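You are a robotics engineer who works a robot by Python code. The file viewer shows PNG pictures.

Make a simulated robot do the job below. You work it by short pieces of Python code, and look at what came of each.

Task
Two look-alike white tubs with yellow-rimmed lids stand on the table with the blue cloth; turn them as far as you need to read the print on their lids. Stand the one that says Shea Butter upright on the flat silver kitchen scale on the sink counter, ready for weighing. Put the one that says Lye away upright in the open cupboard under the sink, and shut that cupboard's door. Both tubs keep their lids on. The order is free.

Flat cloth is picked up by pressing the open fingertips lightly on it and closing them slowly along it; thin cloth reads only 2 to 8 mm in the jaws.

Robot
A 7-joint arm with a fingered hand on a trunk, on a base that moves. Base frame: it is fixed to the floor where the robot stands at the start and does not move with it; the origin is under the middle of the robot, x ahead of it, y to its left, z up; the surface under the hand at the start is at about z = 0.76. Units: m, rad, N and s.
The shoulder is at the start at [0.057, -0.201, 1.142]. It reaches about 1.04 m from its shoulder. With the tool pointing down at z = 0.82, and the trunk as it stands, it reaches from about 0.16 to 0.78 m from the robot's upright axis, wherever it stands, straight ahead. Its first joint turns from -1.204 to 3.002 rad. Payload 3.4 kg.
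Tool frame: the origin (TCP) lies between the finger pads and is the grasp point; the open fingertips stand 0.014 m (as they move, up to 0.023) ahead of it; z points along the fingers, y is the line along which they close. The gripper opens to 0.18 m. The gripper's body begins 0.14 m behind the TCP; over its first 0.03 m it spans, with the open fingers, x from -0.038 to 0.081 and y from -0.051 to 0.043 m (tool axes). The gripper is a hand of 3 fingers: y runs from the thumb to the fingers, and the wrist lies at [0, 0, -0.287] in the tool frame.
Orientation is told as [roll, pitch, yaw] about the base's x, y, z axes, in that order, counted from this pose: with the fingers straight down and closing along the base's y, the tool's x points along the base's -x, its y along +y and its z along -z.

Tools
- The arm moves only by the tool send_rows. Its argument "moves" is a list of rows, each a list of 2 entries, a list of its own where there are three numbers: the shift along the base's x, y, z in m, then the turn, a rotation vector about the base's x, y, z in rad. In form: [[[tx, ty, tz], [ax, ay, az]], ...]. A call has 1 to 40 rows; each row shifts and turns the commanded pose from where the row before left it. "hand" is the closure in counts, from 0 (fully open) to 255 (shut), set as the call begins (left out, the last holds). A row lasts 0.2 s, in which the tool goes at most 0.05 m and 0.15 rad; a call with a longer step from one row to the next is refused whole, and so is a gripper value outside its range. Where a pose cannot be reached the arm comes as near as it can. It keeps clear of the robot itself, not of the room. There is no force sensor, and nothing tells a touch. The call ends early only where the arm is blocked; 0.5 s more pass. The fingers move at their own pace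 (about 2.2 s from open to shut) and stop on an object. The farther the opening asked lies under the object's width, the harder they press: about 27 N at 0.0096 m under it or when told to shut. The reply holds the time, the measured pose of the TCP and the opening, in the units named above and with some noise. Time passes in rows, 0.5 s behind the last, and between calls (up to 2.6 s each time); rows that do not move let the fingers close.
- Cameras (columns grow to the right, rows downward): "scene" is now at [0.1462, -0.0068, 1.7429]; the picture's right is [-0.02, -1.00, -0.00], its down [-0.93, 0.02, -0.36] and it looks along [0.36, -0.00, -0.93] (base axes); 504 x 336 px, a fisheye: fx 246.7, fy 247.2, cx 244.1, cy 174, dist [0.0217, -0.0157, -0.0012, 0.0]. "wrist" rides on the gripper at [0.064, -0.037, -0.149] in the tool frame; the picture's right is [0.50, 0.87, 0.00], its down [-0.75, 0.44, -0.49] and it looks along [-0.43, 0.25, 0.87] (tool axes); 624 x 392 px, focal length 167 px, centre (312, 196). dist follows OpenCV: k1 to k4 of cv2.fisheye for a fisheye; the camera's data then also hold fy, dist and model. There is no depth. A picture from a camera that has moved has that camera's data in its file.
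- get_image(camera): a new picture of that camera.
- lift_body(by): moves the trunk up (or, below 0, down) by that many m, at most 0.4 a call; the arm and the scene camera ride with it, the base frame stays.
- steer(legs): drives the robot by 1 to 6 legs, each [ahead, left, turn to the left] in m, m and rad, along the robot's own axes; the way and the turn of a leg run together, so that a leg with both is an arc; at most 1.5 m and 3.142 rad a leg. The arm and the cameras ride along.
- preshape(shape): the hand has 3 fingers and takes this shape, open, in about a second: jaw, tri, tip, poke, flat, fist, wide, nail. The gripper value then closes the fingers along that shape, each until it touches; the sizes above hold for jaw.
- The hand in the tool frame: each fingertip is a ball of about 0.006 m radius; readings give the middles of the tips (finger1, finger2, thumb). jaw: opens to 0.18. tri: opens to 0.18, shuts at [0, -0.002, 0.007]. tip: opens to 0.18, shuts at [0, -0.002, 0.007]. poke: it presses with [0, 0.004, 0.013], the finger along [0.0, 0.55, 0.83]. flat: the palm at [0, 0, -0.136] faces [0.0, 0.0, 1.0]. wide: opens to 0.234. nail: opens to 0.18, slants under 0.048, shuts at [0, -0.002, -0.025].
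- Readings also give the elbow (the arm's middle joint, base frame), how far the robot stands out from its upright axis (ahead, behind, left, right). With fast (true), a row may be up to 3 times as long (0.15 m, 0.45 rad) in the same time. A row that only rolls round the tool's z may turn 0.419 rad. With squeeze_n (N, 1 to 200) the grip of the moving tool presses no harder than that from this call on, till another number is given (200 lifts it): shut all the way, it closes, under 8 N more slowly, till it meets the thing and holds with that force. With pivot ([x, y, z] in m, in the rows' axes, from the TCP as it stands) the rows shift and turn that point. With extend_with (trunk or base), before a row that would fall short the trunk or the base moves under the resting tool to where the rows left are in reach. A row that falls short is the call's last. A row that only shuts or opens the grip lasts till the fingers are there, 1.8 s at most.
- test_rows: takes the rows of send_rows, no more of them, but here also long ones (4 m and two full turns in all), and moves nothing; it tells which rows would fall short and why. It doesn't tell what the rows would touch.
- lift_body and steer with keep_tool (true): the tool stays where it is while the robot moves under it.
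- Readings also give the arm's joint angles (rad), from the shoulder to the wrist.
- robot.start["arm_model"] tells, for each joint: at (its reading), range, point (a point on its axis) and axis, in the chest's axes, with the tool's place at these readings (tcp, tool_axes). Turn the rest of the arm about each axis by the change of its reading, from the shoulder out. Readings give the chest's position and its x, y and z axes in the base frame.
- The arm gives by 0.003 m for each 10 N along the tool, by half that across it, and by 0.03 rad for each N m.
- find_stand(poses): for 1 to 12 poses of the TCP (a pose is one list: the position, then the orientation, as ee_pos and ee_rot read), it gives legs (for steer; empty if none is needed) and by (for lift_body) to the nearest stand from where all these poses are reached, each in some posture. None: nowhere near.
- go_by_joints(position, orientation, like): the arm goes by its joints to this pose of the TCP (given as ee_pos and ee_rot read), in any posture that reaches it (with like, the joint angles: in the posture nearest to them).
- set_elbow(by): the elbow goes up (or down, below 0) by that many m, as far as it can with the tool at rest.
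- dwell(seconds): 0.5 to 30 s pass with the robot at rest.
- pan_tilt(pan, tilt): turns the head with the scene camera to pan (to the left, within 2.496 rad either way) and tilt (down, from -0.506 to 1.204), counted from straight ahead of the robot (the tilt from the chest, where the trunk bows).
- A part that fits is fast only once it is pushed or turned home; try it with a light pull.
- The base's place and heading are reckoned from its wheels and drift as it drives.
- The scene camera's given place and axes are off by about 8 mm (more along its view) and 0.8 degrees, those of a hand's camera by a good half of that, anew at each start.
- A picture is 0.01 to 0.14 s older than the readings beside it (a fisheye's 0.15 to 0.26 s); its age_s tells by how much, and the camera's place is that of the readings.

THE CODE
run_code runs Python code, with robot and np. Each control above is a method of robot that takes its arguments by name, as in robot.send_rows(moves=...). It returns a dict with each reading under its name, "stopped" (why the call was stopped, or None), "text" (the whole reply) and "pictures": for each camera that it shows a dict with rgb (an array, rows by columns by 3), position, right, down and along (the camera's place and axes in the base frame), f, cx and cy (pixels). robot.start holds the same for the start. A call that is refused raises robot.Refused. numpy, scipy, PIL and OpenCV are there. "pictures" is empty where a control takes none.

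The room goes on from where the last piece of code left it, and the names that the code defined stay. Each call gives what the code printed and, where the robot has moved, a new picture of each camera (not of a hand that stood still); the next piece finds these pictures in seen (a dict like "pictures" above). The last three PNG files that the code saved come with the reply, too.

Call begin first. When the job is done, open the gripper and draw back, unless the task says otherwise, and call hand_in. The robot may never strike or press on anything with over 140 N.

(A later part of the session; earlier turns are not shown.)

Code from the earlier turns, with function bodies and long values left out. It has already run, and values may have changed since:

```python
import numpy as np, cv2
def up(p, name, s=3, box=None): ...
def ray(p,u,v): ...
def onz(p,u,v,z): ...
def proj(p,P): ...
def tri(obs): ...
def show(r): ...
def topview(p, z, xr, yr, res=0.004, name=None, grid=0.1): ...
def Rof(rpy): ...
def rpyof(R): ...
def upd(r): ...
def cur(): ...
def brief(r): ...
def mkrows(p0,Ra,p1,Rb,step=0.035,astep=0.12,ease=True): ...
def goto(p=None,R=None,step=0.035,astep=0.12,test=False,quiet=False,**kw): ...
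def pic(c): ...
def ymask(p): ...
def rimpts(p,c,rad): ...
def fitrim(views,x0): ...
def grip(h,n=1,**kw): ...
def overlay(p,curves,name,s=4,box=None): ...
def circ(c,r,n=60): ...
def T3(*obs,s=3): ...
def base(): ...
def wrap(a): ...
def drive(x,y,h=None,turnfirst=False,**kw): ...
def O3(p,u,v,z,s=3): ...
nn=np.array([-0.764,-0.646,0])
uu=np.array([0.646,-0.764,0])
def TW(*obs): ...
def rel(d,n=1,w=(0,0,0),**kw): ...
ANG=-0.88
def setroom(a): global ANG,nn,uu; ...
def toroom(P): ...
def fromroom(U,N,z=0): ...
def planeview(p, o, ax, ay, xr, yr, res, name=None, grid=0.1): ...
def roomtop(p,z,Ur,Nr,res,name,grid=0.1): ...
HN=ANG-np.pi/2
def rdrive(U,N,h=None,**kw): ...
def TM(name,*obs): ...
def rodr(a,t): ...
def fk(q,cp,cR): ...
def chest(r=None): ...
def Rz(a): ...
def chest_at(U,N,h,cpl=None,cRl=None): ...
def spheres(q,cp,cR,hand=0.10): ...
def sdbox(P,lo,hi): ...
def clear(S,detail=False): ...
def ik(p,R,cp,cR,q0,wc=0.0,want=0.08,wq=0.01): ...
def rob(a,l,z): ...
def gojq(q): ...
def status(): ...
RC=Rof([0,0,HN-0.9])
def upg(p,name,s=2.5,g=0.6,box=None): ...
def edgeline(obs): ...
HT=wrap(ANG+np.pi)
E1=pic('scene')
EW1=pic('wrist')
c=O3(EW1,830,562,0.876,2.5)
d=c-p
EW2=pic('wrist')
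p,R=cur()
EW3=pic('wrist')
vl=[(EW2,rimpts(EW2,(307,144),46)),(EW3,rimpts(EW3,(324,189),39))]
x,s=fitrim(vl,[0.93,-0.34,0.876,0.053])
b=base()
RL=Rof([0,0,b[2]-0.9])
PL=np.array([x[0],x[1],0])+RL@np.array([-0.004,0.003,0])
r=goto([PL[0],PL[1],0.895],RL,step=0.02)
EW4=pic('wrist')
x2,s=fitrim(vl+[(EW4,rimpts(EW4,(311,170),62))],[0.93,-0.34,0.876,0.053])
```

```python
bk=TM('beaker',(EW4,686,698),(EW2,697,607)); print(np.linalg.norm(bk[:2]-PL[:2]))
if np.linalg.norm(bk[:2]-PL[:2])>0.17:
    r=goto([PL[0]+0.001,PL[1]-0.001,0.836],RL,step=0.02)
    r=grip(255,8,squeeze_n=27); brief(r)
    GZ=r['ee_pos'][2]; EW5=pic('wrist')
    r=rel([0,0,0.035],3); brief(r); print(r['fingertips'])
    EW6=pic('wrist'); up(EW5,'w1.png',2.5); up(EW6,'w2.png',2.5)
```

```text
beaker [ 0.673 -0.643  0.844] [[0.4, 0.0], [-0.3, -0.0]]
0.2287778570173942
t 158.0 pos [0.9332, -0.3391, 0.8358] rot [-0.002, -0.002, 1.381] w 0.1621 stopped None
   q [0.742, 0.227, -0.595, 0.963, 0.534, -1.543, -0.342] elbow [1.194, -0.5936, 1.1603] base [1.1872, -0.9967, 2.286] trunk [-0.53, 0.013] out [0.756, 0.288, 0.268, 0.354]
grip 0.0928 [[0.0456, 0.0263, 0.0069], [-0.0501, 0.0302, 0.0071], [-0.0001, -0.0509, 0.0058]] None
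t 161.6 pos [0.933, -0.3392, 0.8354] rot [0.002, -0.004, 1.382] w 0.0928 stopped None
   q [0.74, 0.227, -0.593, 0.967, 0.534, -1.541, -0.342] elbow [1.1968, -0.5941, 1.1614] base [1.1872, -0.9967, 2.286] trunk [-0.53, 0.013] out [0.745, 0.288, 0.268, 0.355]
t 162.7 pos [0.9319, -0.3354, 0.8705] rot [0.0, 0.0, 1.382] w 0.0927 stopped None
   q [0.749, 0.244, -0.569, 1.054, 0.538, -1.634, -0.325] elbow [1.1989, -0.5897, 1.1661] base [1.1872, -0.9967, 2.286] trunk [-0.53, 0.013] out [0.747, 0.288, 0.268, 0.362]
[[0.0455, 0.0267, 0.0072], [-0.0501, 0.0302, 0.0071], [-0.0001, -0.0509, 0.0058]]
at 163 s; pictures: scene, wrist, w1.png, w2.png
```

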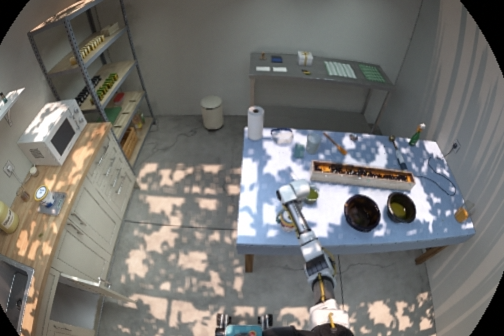

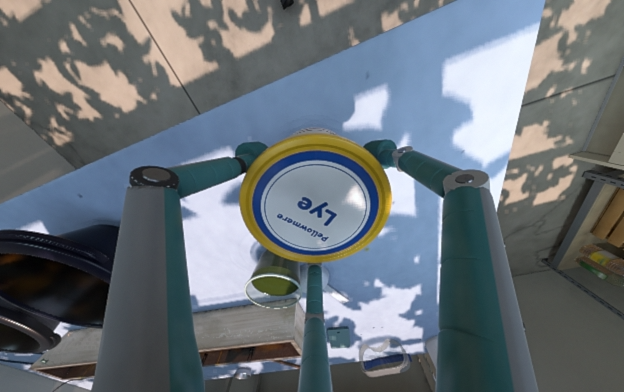

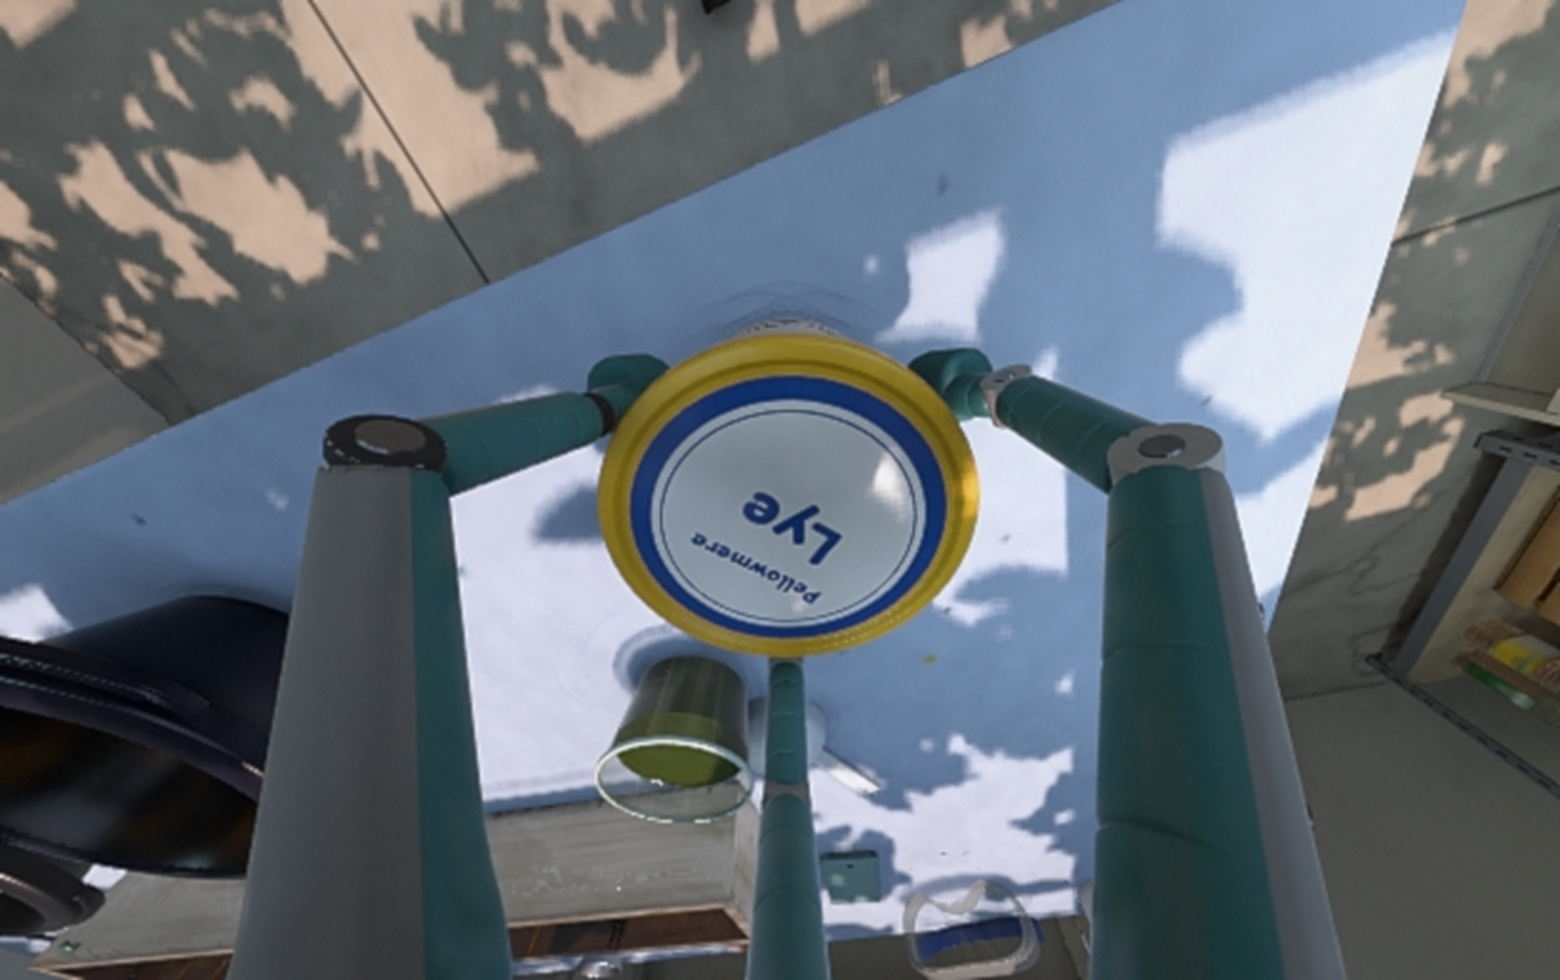

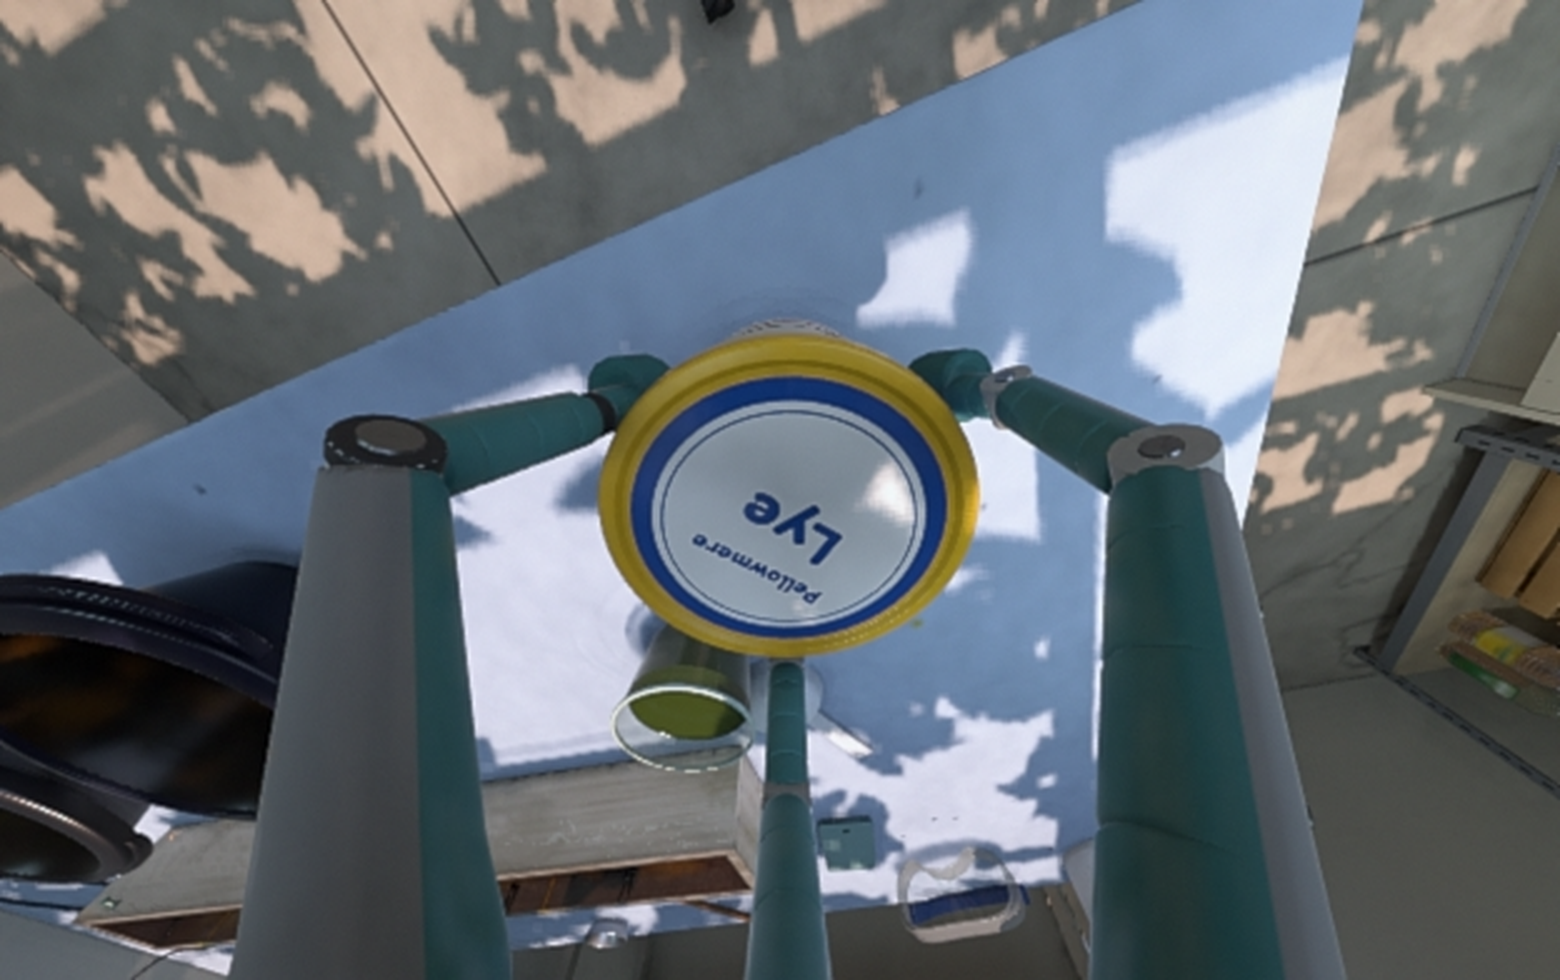

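```python
p,R=cur()
r=goto([p[0],p[1],0.93],step=0.02)
r=rdrive(1.72,-0.32); 
b=base(); r=upd(robot.steer(legs=[[0,0,float(wrap(HN-b[2]))]])); brief(r); status(); print(r['fingertips'])
r=upd(robot.pan_tilt(pan=0.0,tilt=0.8))
F1=pic('scene'); up(F1,'s1.png',3)
```

```text
t 163.9 pos [0.9333, -0.3382, 0.9304] rot [0.0, 0.0, 1.382] w 0.0927 stopped None
   q [0.761, 0.269, -0.529, 1.203, 0.548, -1.784, -0.293] elbow [1.2071, -0.5813, 1.1713] base [1.1872, -0.9967, 2.286] trunk [-0.53, 0.013] out [0.745, 0.288, 0.268, 0.372]
t 166.4 pos [1.0858, -0.4576, 0.9295] rot [0.0, -0.001, 1.377] w 0.0925 stopped None
   q [0.763, 0.267, -0.531, 1.201, 0.548, -1.785, -0.293] elbow [1.3594, -0.7048, 1.1707] base [1.3333, -1.114, 2.282] trunk [-0.53, 0.013] out [0.745, 0.274, 0.265, 0.371]
   room [ 1.708 -0.318  0.   ] dh -1.55
t 170.5 pos [0.6787, -1.3725, 0.9306] rot [-0.002, -0.001, 2.959] w 0.0921 stopped None
   q [0.763, 0.269, -0.529, 1.201, 0.548, -1.785, -0.293] elbow [0.9232, -1.097, 1.1705] base [1.3312, -1.1162, -2.42] trunk [-0.53, 0.013] out [0.746, 0.278, 0.257, 0.371]
   TCP room [1.49  0.351 0.931] elbow [ 1.434 -0.013  1.17 ] base [ 1.708 -0.315  0.   ] 0.031 {'top': (0.538, 23), 'ctop': (0.497, 23), 'right': (0.569, 23), 'left': (0.513, 23), 'floor': (1.037, 23), 'door': (0.41, 23)}
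[[0.045, 0.0298, 0.0072], [-0.0503, 0.0314, 0.0069], [0.0002, -0.0497, 0.0058]]
at 172 s; pictures: scene, wrist, s1.png
```

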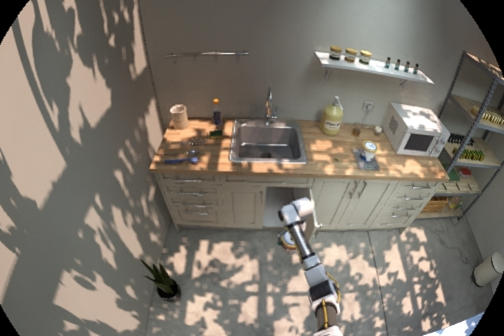

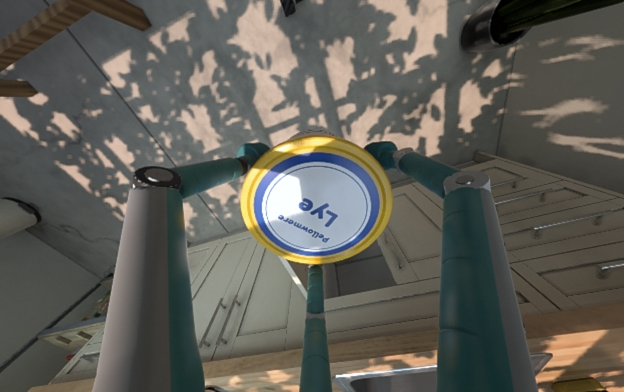

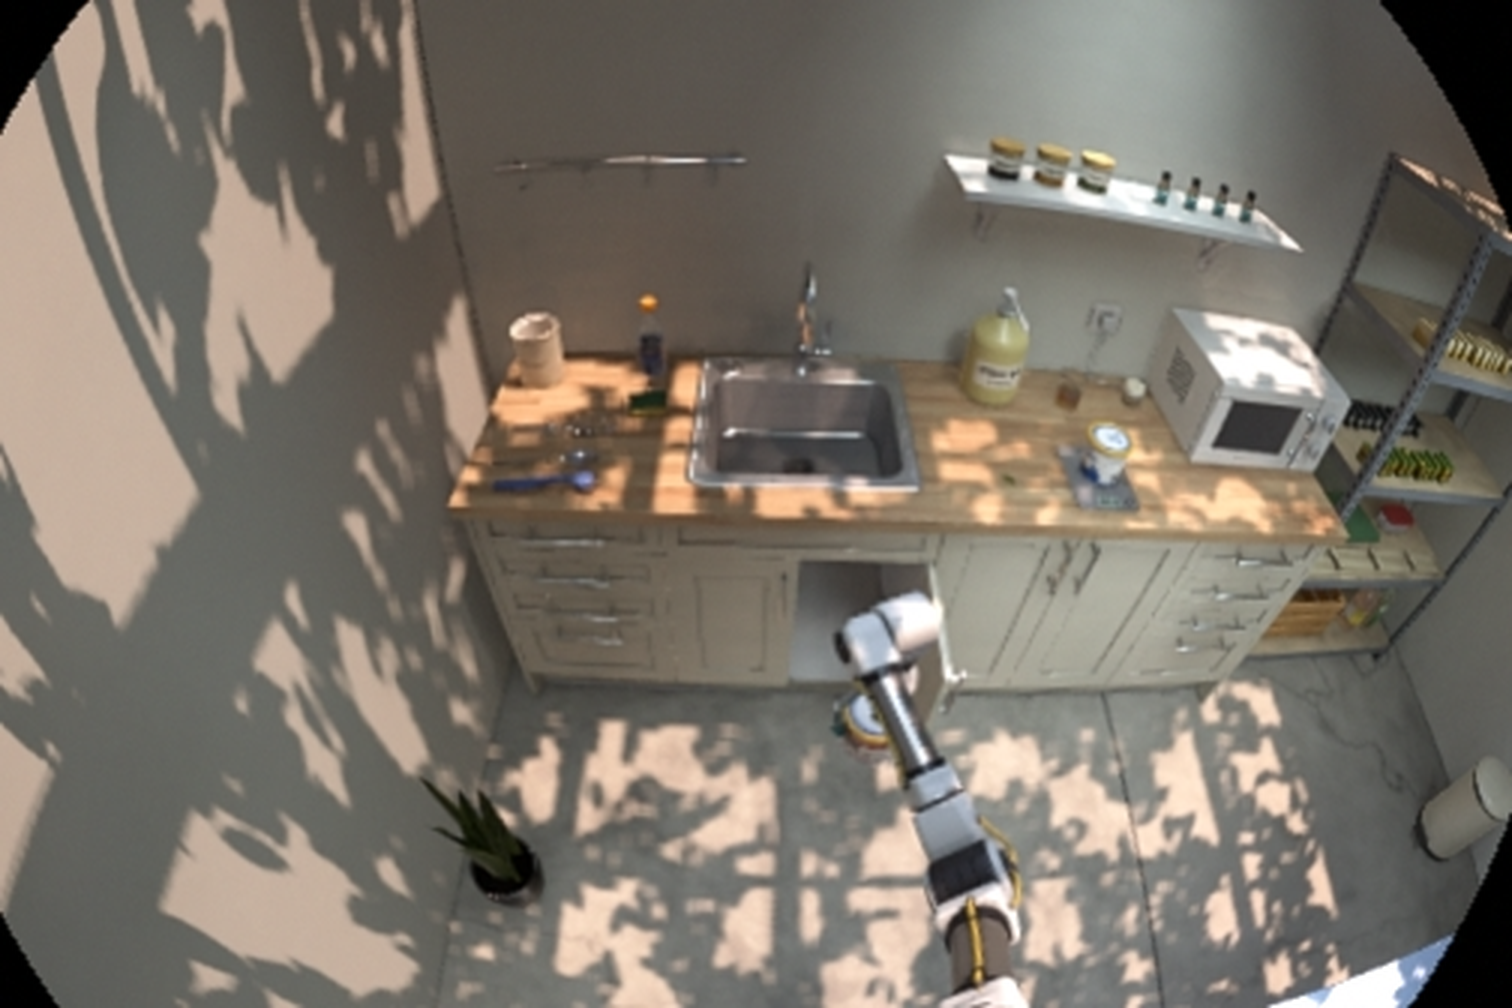

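```python
r=goto(fromroom(1.48,0.35,0.835),RC,step=0.025); status()
r=upd(robot.lift_body(by=-0.27)); brief(r)
r=upd(robot.lift_body(by=-0.26)); brief(r); status(); print(r['fingertips'])
F2=pic('scene'); FW2=pic('wrist'); up(F2,'s1.png',3); upg(FW2,'w1.png')
```

```text
t 173.3 pos [0.6713, -1.3641, 0.8377] rot [0.002, -0.003, 2.933] w 0.0917 stopped None
   q [0.737, 0.236, -0.574, 0.97, 0.527, -1.546, -0.333] elbow [0.9347, -1.1052, 1.1607] base [1.3312, -1.1162, -2.42] trunk [-0.53, 0.013] out [0.745, 0.278, 0.257, 0.358]
   TCP room [1.479 0.352 0.838] elbow [ 1.447 -0.016  1.161] base [ 1.708 -0.315  0.   ] 0.031 {'top': (0.513, 23), 'ctop': (0.477, 23), 'right': (0.542, 23), 'left': (0.49, 23), 'floor': (0.959, 23), 'door': (0.338, 23)}
t 177.5 pos [0.6732, -1.3648, 0.5665] rot [0.0, 0.002, 2.93] w 0.092 stopped None
   q [0.723, 0.23, -0.45, 1.152, 0.429, -1.642, -0.342] elbow [0.9329, -1.1059, 0.8589] base [1.3312, -1.1162, -2.42] trunk [-0.26, 0.283] out [0.744, 0.278, 0.257, 0.355]
t 181.4 pos [0.6738, -1.3658, 0.3079] rot [-0.001, -0.004, 2.931] w 0.092 stopped None
   q [0.838, 0.304, -0.347, 1.721, 0.37, -1.841, -0.255] elbow [0.9066, -1.0846, 0.5362] base [1.3312, -1.1162, -2.42] trunk [0.0, 0.542] out [0.744, 0.277, 0.257, 0.382]
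   TCP room [1.482 0.351 0.308] elbow [ 1.414 -0.008  0.536] base [ 1.708 -0.315  0.   ] 0.031 {'top': (0.501, 19), 'ctop': (0.527, 19), 'right': (0.513, 19), 'left': (0.468, 19), 'floor': (0.596, 23), 'door': (0.216, 19)}
[[0.0438, 0.0284, 0.0075], [-0.0503, 0.0314, 0.0069], [0.0003, -0.0491, 0.0066]]
at 181 s; pictures: scene, wrist, s1.png, w1.png
```

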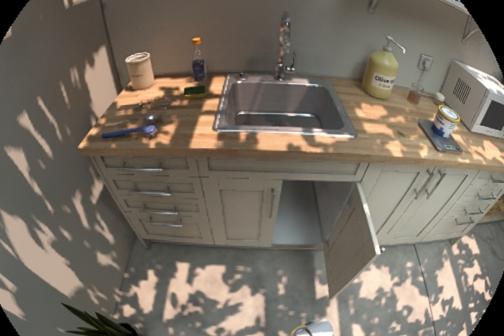

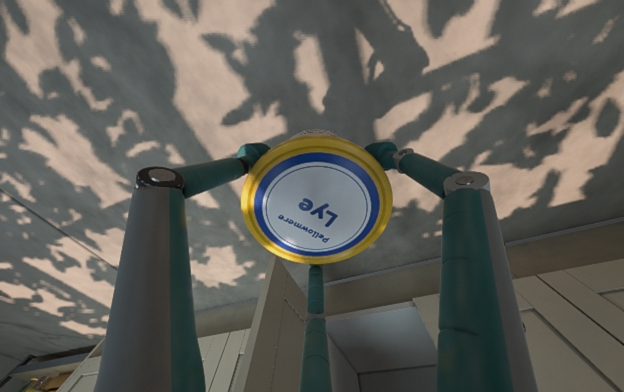

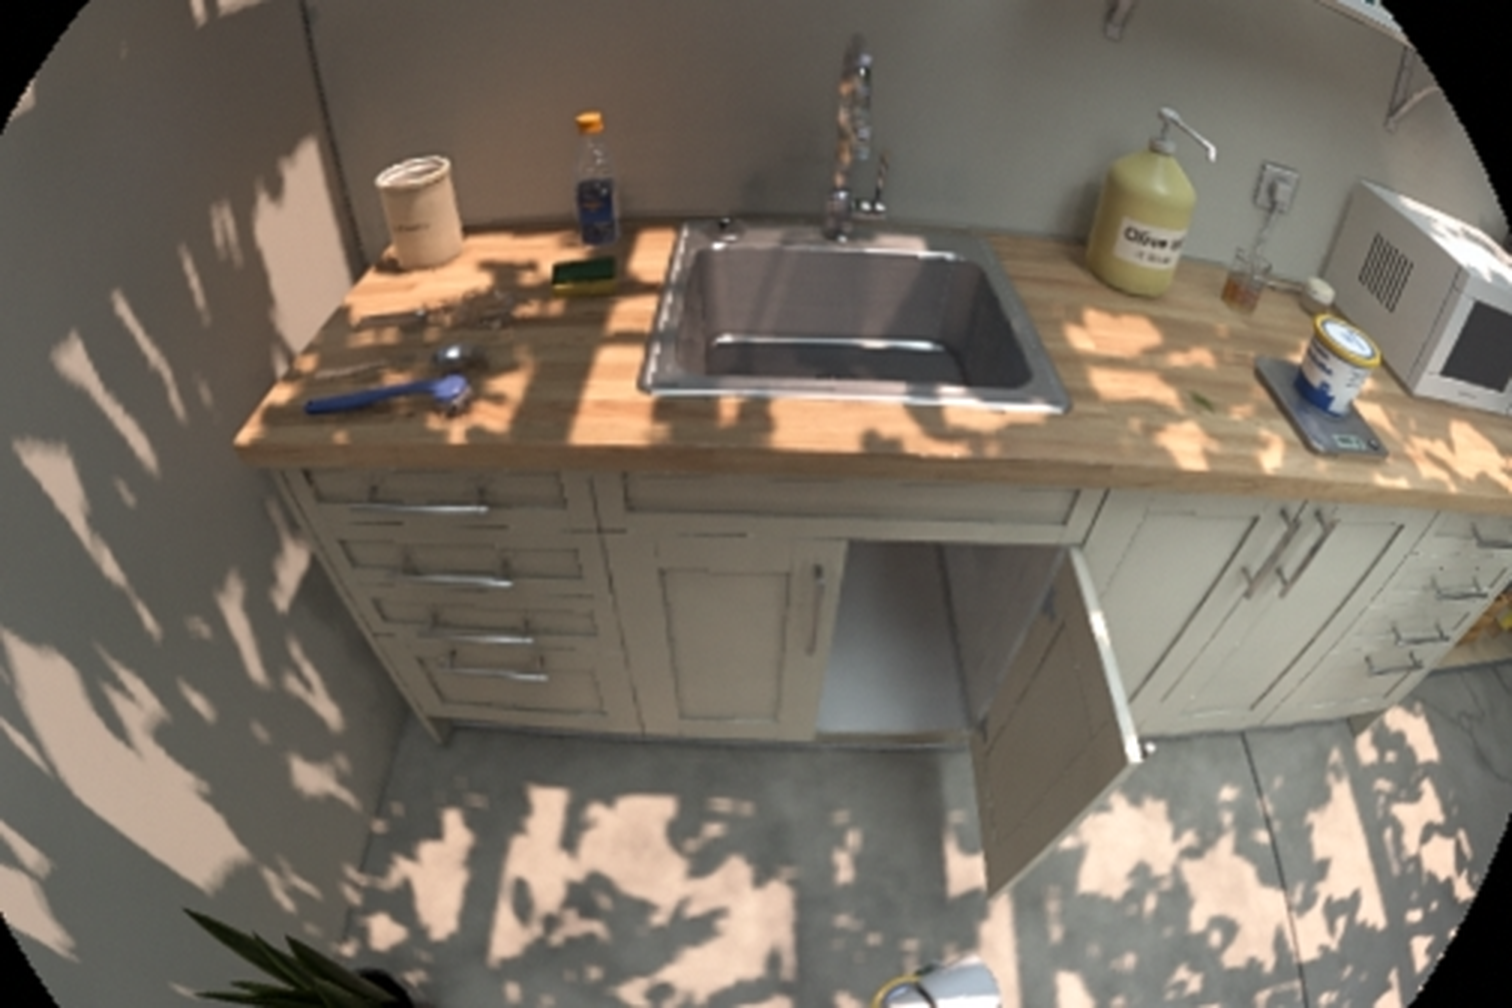

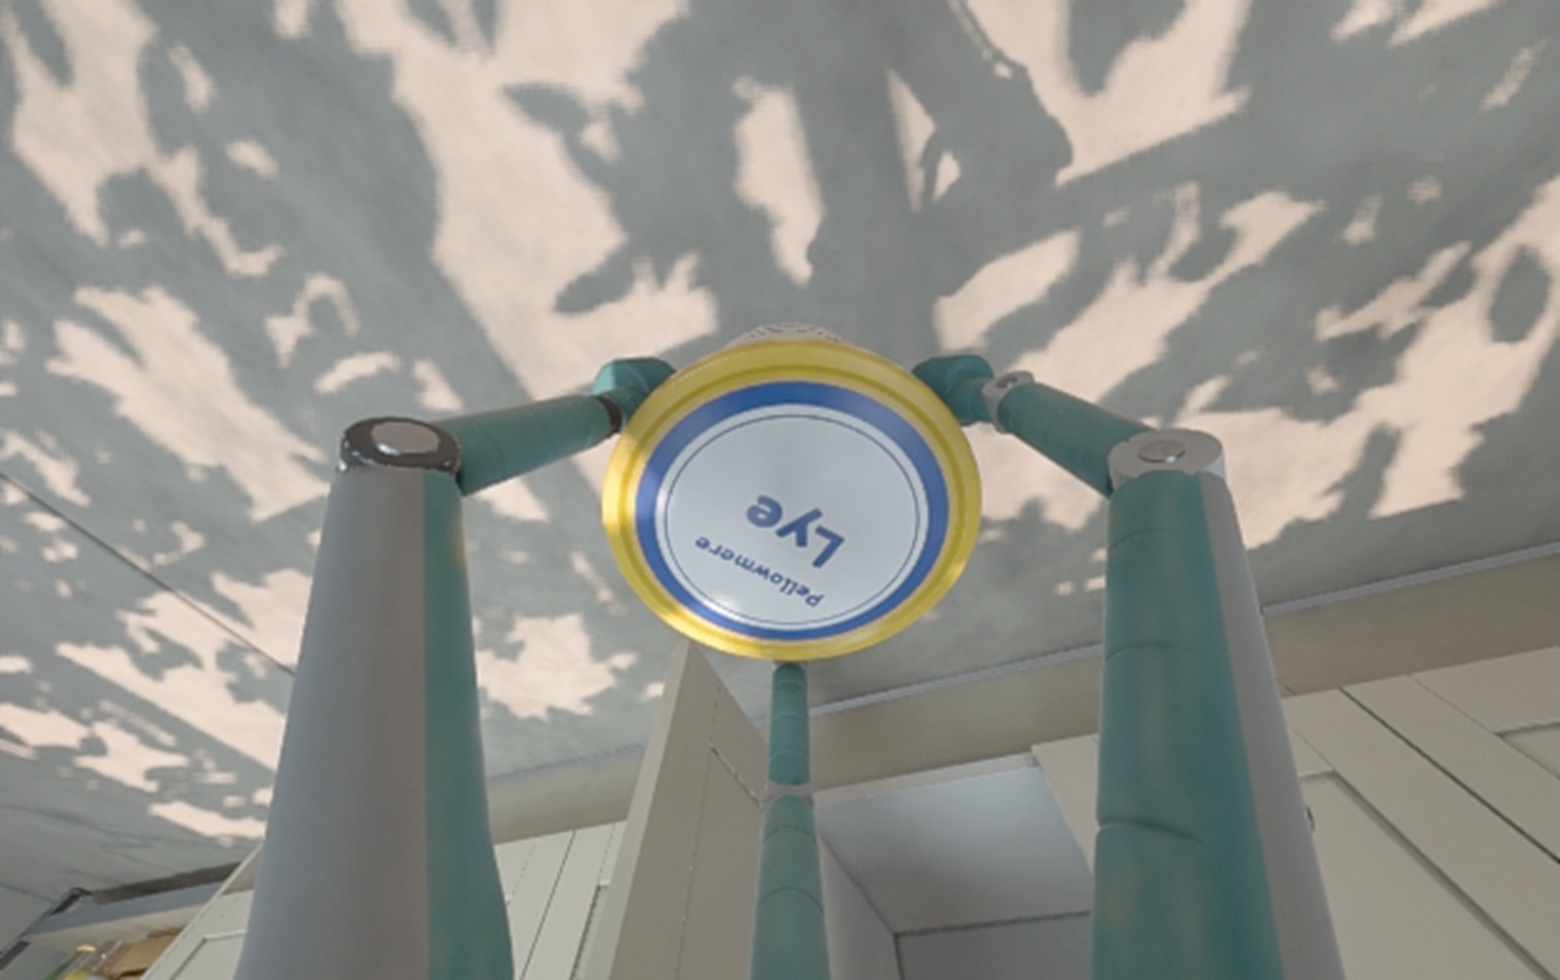

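```python
def Wp(p,u,v,z): return toroom(O3(p,u,v,z,2.5))
print('ldoor',Wp(FW2,1031,746,0.151),'door ob',Wp(FW2,693,643,0.152))
b=base(); r=upd(robot.steer(legs=[[0,0,float(wrap(HN-b[2]))]])); status()
p,R=cur(); b=base(); B=toroom([b[0],b[1],0])
r=goto(fromroom(B[0]-0.235,B[1]+0.70,0.29),RC,step=0.025); status()
r=rdrive(1.695,0.08); status()
FW3=pic('wrist'); F3=pic('scene')
def line(a,b,n=25): return np.array([fromroom(*(np.array(a)+(np.array(b)-np.array(a))*t)) for t in np.linspace(0,1,n)])
CUP=[line((1.299,0.912,0.17),(1.615,0.912,0.17)),line((1.615,0.897,0.151),(1.615,0.897,0.72)),line((1.299,0.912,0.17),(1.299,1.46,0.17)),line((1.299,1.46,0.17),(1.9,1.46,0.17)),line((1.299,0.564,0.152),(1.301,0.888,0.155)),line((1.299,0.912,0.17),(1.299,0.912,0.72)),line((1.299,0.897,0.725),(1.615,0.897,0.725)),line((1.299,0.564,0.727),(1.301,0.888,0.727))]
overlay(FW3,CUP,'w1.png',2.5); overlay(F3,CUP,'s1.png',3)
```

```text
ldoor [1.60335226 0.90899033 0.151     ] door ob [1.29060072 0.5804919  0.152     ]
   TCP room [1.46  0.341 0.307] elbow [ 1.405 -0.015  0.535] base [ 1.71  -0.315  0.   ] -0.005 {'top': (0.512, 19), 'ctop': (0.537, 19), 'right': (0.517, 19), 'left': (0.485, 19), 'floor': (0.605, 23), 'door': (0.212, 19)}
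t 184.0 pos [0.6422, -1.3826, 0.2909] rot [0.003, -0.003, 2.926] w 0.0919 stopped None
   q [0.944, 0.271, -0.4, 1.536, 0.374, -1.756, -0.29] elbow [0.8873, -1.1072, 0.5427] base [1.3322, -1.1172, -2.456] trunk [-0.001, 0.542] out [0.788, 0.274, 0.258, 0.369]
   TCP room [1.475 0.386 0.291] elbow [1.419 0.022 0.543] base [ 1.71  -0.315  0.   ] -0.005 {'top': (0.473, 19), 'ctop': (0.507, 19), 'right': (0.48, 19), 'left': (0.439, 19), 'floor': (0.558, 23), 'door': (0.186, 19)}
t 186.5 pos [0.3251, -1.6209, 0.292] rot [0.003, -0.003, 2.924] w 0.0919 stopped None
   q [0.944, 0.271, -0.4, 1.536, 0.375, -1.758, -0.29] elbow [0.5683, -1.3517, 0.5429] base [1.0178, -1.3596, -2.458] trunk [-0.001, 0.542] out [0.788, 0.286, 0.26, 0.369]
   room [1.696 0.082 0.   ] dh -0.007
   TCP room [1.456 0.782 0.292] elbow [1.404 0.423 0.543] base [1.696 0.082 0.   ] -0.007 {'top': (0.122, 19), 'ctop': (0.248, 19), 'right': (0.127, 19), 'left': (0.081, 17), 'floor': (0.268, 23), 'door': (0.08, 11)}
at 186 s; pictures: scene, wrist, w1.png, s1.png
```

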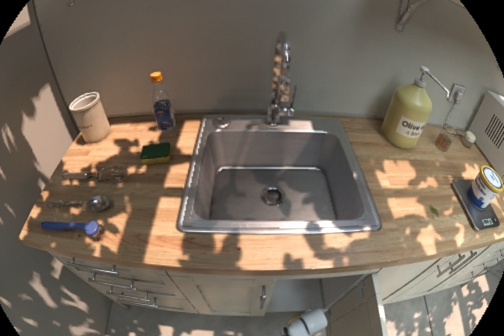

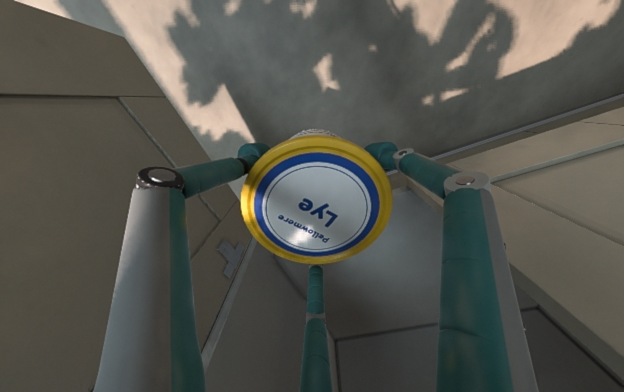

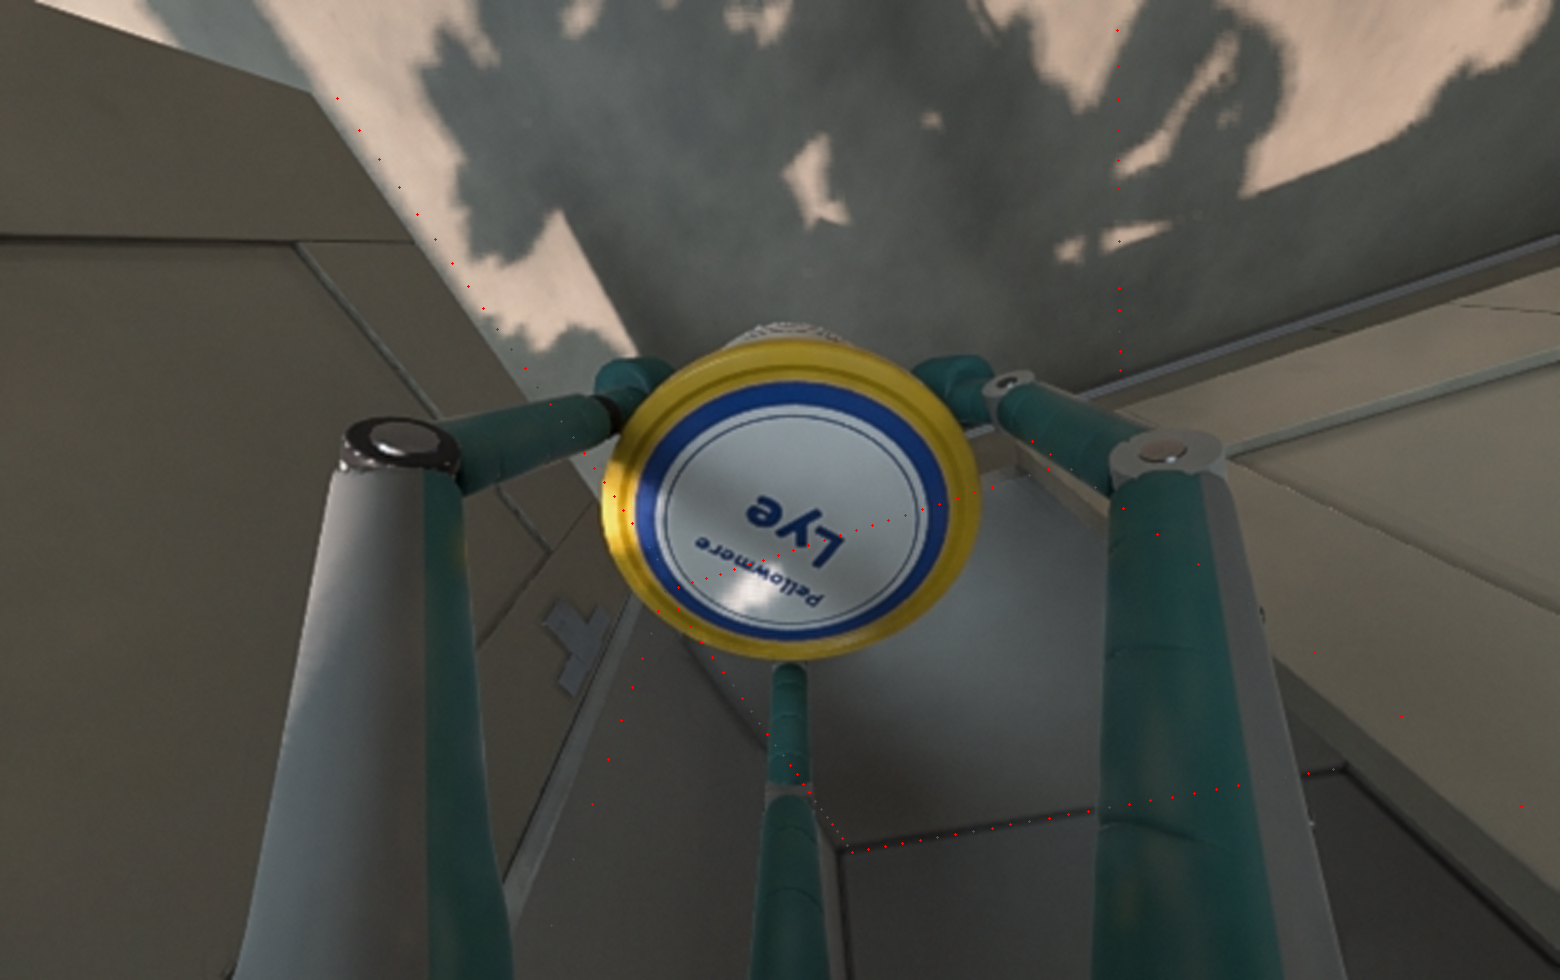

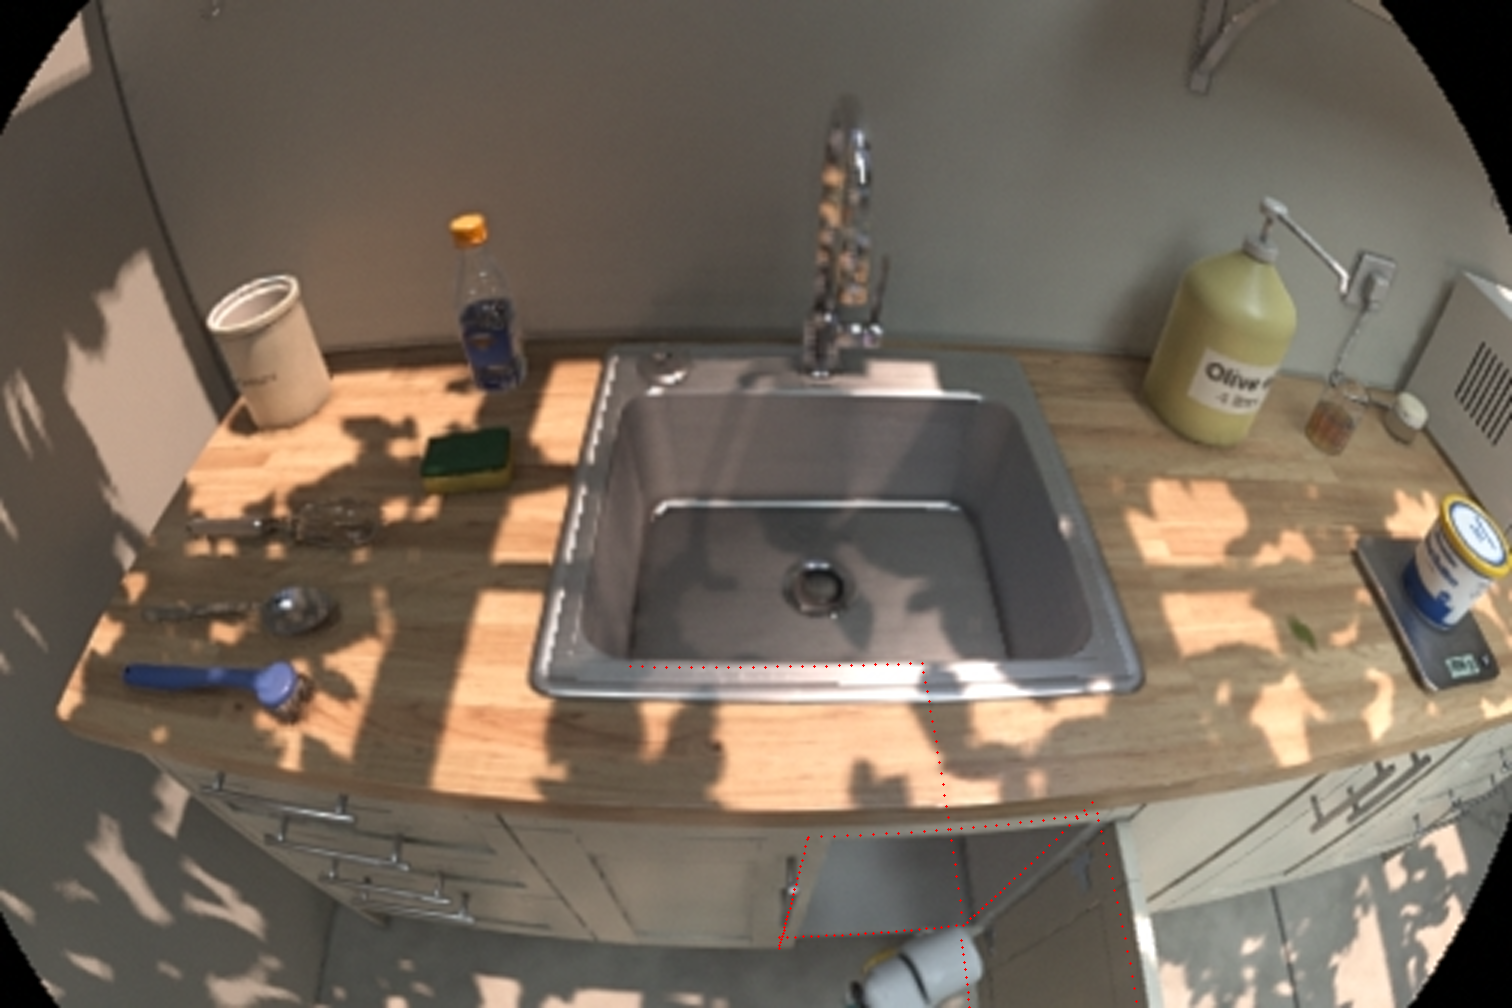

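```python
a=Wp(FW3,311,92,0.152); l=Wp(FW3,1015,447,0.151); print(a,l,Wp(FW3,840,851,0.168))
dU=-0.014; dN=0.0
BOX={'top':([0,0.897+dN,0.72],[2.42,1.5,0.88]),'ctop':([0,0.87+dN,0.875],[2.42,1.5,0.92]),'right':([0,0.897+dN,0],[1.30+dU,1.5,0.88]),'left':([1.615+dU,0.897+dN,0],[2.42,0.915+dN,0.88]),
     'floor':([0,0.912,0],[2.42,1.5,0.17]),'door':([1.24+dU,0.564+dN,0.15],[1.30+dU,0.90+dN,0.73])}
r=goto(fromroom(1.432,0.782,0.285),RC,step=0.02); status()
r=upd(robot.set_elbow(by=-0.02)); brief(r); status()
```

```text
[1.2887141  0.55728741 0.152     ] [1.6022893  0.89740293 0.151     ] [1.28180654 1.45722979 0.168     ]
t 188.0 pos [0.3102, -1.6027, 0.2833] rot [0.001, -0.002, 2.933] w 0.0919 stopped None
   q [0.941, 0.302, -0.38, 1.515, 0.398, -1.73, -0.328] elbow [0.5659, -1.3349, 0.5453] base [1.0181, -1.3592, -2.458] trunk [-0.001, 0.542] out [0.788, 0.285, 0.26, 0.382]
   TCP room [1.433 0.782 0.283] elbow [1.389 0.414 0.545] base [1.696 0.081 0.   ] -0.007 {'top': (0.126, 19), 'ctop': (0.254, 19), 'right': (0.117, 19), 'left': (0.12, 17), 'floor': (0.251, 23), 'door': (0.075, 11)}
t 188.8 pos [0.3097, -1.6036, 0.2844] rot [0.002, 0.0, 2.933] w 0.0919 stopped None
   q [0.93, 0.23, -0.298, 1.494, 0.311, -1.751, -0.401] elbow [0.5799, -1.354, 0.5399] base [1.018, -1.3593, -2.458] trunk [-0.001, 0.542] out [0.789, 0.285, 0.26, 0.353]
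   TCP room [1.433 0.783 0.284] elbow [1.413 0.416 0.54 ] base [1.696 0.081 0.   ] -0.007 {'top': (0.127, 19), 'ctop': (0.255, 19), 'right': (0.118, 19), 'left': (0.114, 17), 'floor': (0.25, 23), 'door': (0.076, 19)}
at 189 s; pictures: scene, wrist
```

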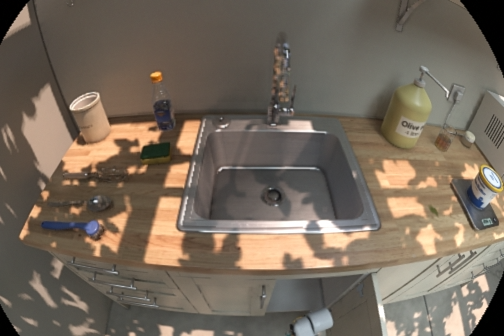

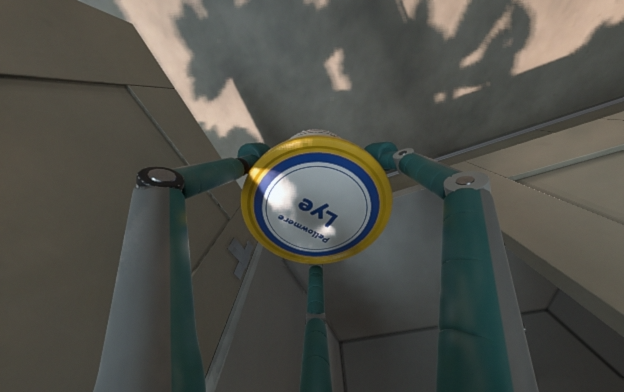

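```python
r=upd(robot.set_elbow(by=-0.02)); brief(r); status()
cp,cR=chest(); q=np.array(r['joint angles'])
for d in [0.08,0.15,0.2,0.26]:
    print(d,{k:(float(v[0]),v[1]) for k,v in clear(spheres(q,cp+d*nn,cR),True).items()})
if min(clear(spheres(q,cp+d*nn,cR)).min() for d in [0.08,0.15,0.2,0.26])>0.035:
    r=upd(robot.steer(legs=[[0.13,0.001,0]])); brief(r); status()
    FW4=pic('wrist'); upg(FW4,'w1.png')
    r=upd(robot.pan_tilt(pan=-0.3,tilt=1.2)); F4=pic('scene'); up(F4,'s1.png',3)
```

```text
t 189.7 pos [0.3096, -1.6036, 0.2847] rot [0.002, 0.0, 2.933] w 0.0919 stopped None
   q [0.925, 0.113, -0.164, 1.464, 0.162, -1.772, -0.525] elbow [0.6048, -1.3858, 0.5364] base [1.018, -1.3593, -2.458] trunk [-0.001, 0.542] out [0.789, 0.285, 0.26, 0.318]
   TCP room [1.433 0.783 0.285] elbow [1.453 0.417 0.536] base [1.696 0.081 0.   ] -0.007 {'top': (0.128, 19), 'ctop': (0.255, 19), 'right': (0.119, 19), 'left': (0.107, 17), 'floor': (0.251, 23), 'door': (0.076, 19)}
0.08 {'top': (0.092, 19), 'ctop': (0.243, 19), 'right': (0.08, 19), 'left': (0.055, 17), 'floor': (0.225, 23), 'door': (0.076, 19)}
0.15 {'top': (0.088, 19), 'ctop': (0.243, 19), 'right': (0.076, 19), 'left': (0.044, 17), 'floor': (0.22, 23), 'door': (0.069, 8)}
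0.2 {'top': (0.088, 19), 'ctop': (0.243, 19), 'right': (0.076, 19), 'left': (0.058, 17), 'floor': (0.22, 23), 'door': (0.069, 8)}
0.26 {'top': (0.088, 19), 'ctop': (0.243, 19), 'right': (0.076, 19), 'left': (0.071, 14), 'floor': (0.22, 23), 'door': (0.069, 8)}
t 191.2 pos [0.2078, -1.6873, 0.2835] rot [0.001, -0.002, 2.931] w 0.0919 stopped None
   q [0.925, 0.113, -0.166, 1.463, 0.161, -1.772, -0.524] elbow [0.5022, -1.473, 0.5356] base [0.9154, -1.4387, -2.459] trunk [-0.001, 0.541] out [0.789, 0.271, 0.261, 0.318]
   TCP room [1.433 0.915 0.284] elbow [1.455 0.551 0.536] base [1.692 0.211 0.   ] -0.008 {'top': (0.089, 19), 'ctop': (0.244, 19), 'right': (0.077, 19), 'left': (0.042, 17), 'floor': (0.219, 23), 'door': (0.071, 8)}
at 192 s; pictures: scene, wrist, w1.png, s1.png
```

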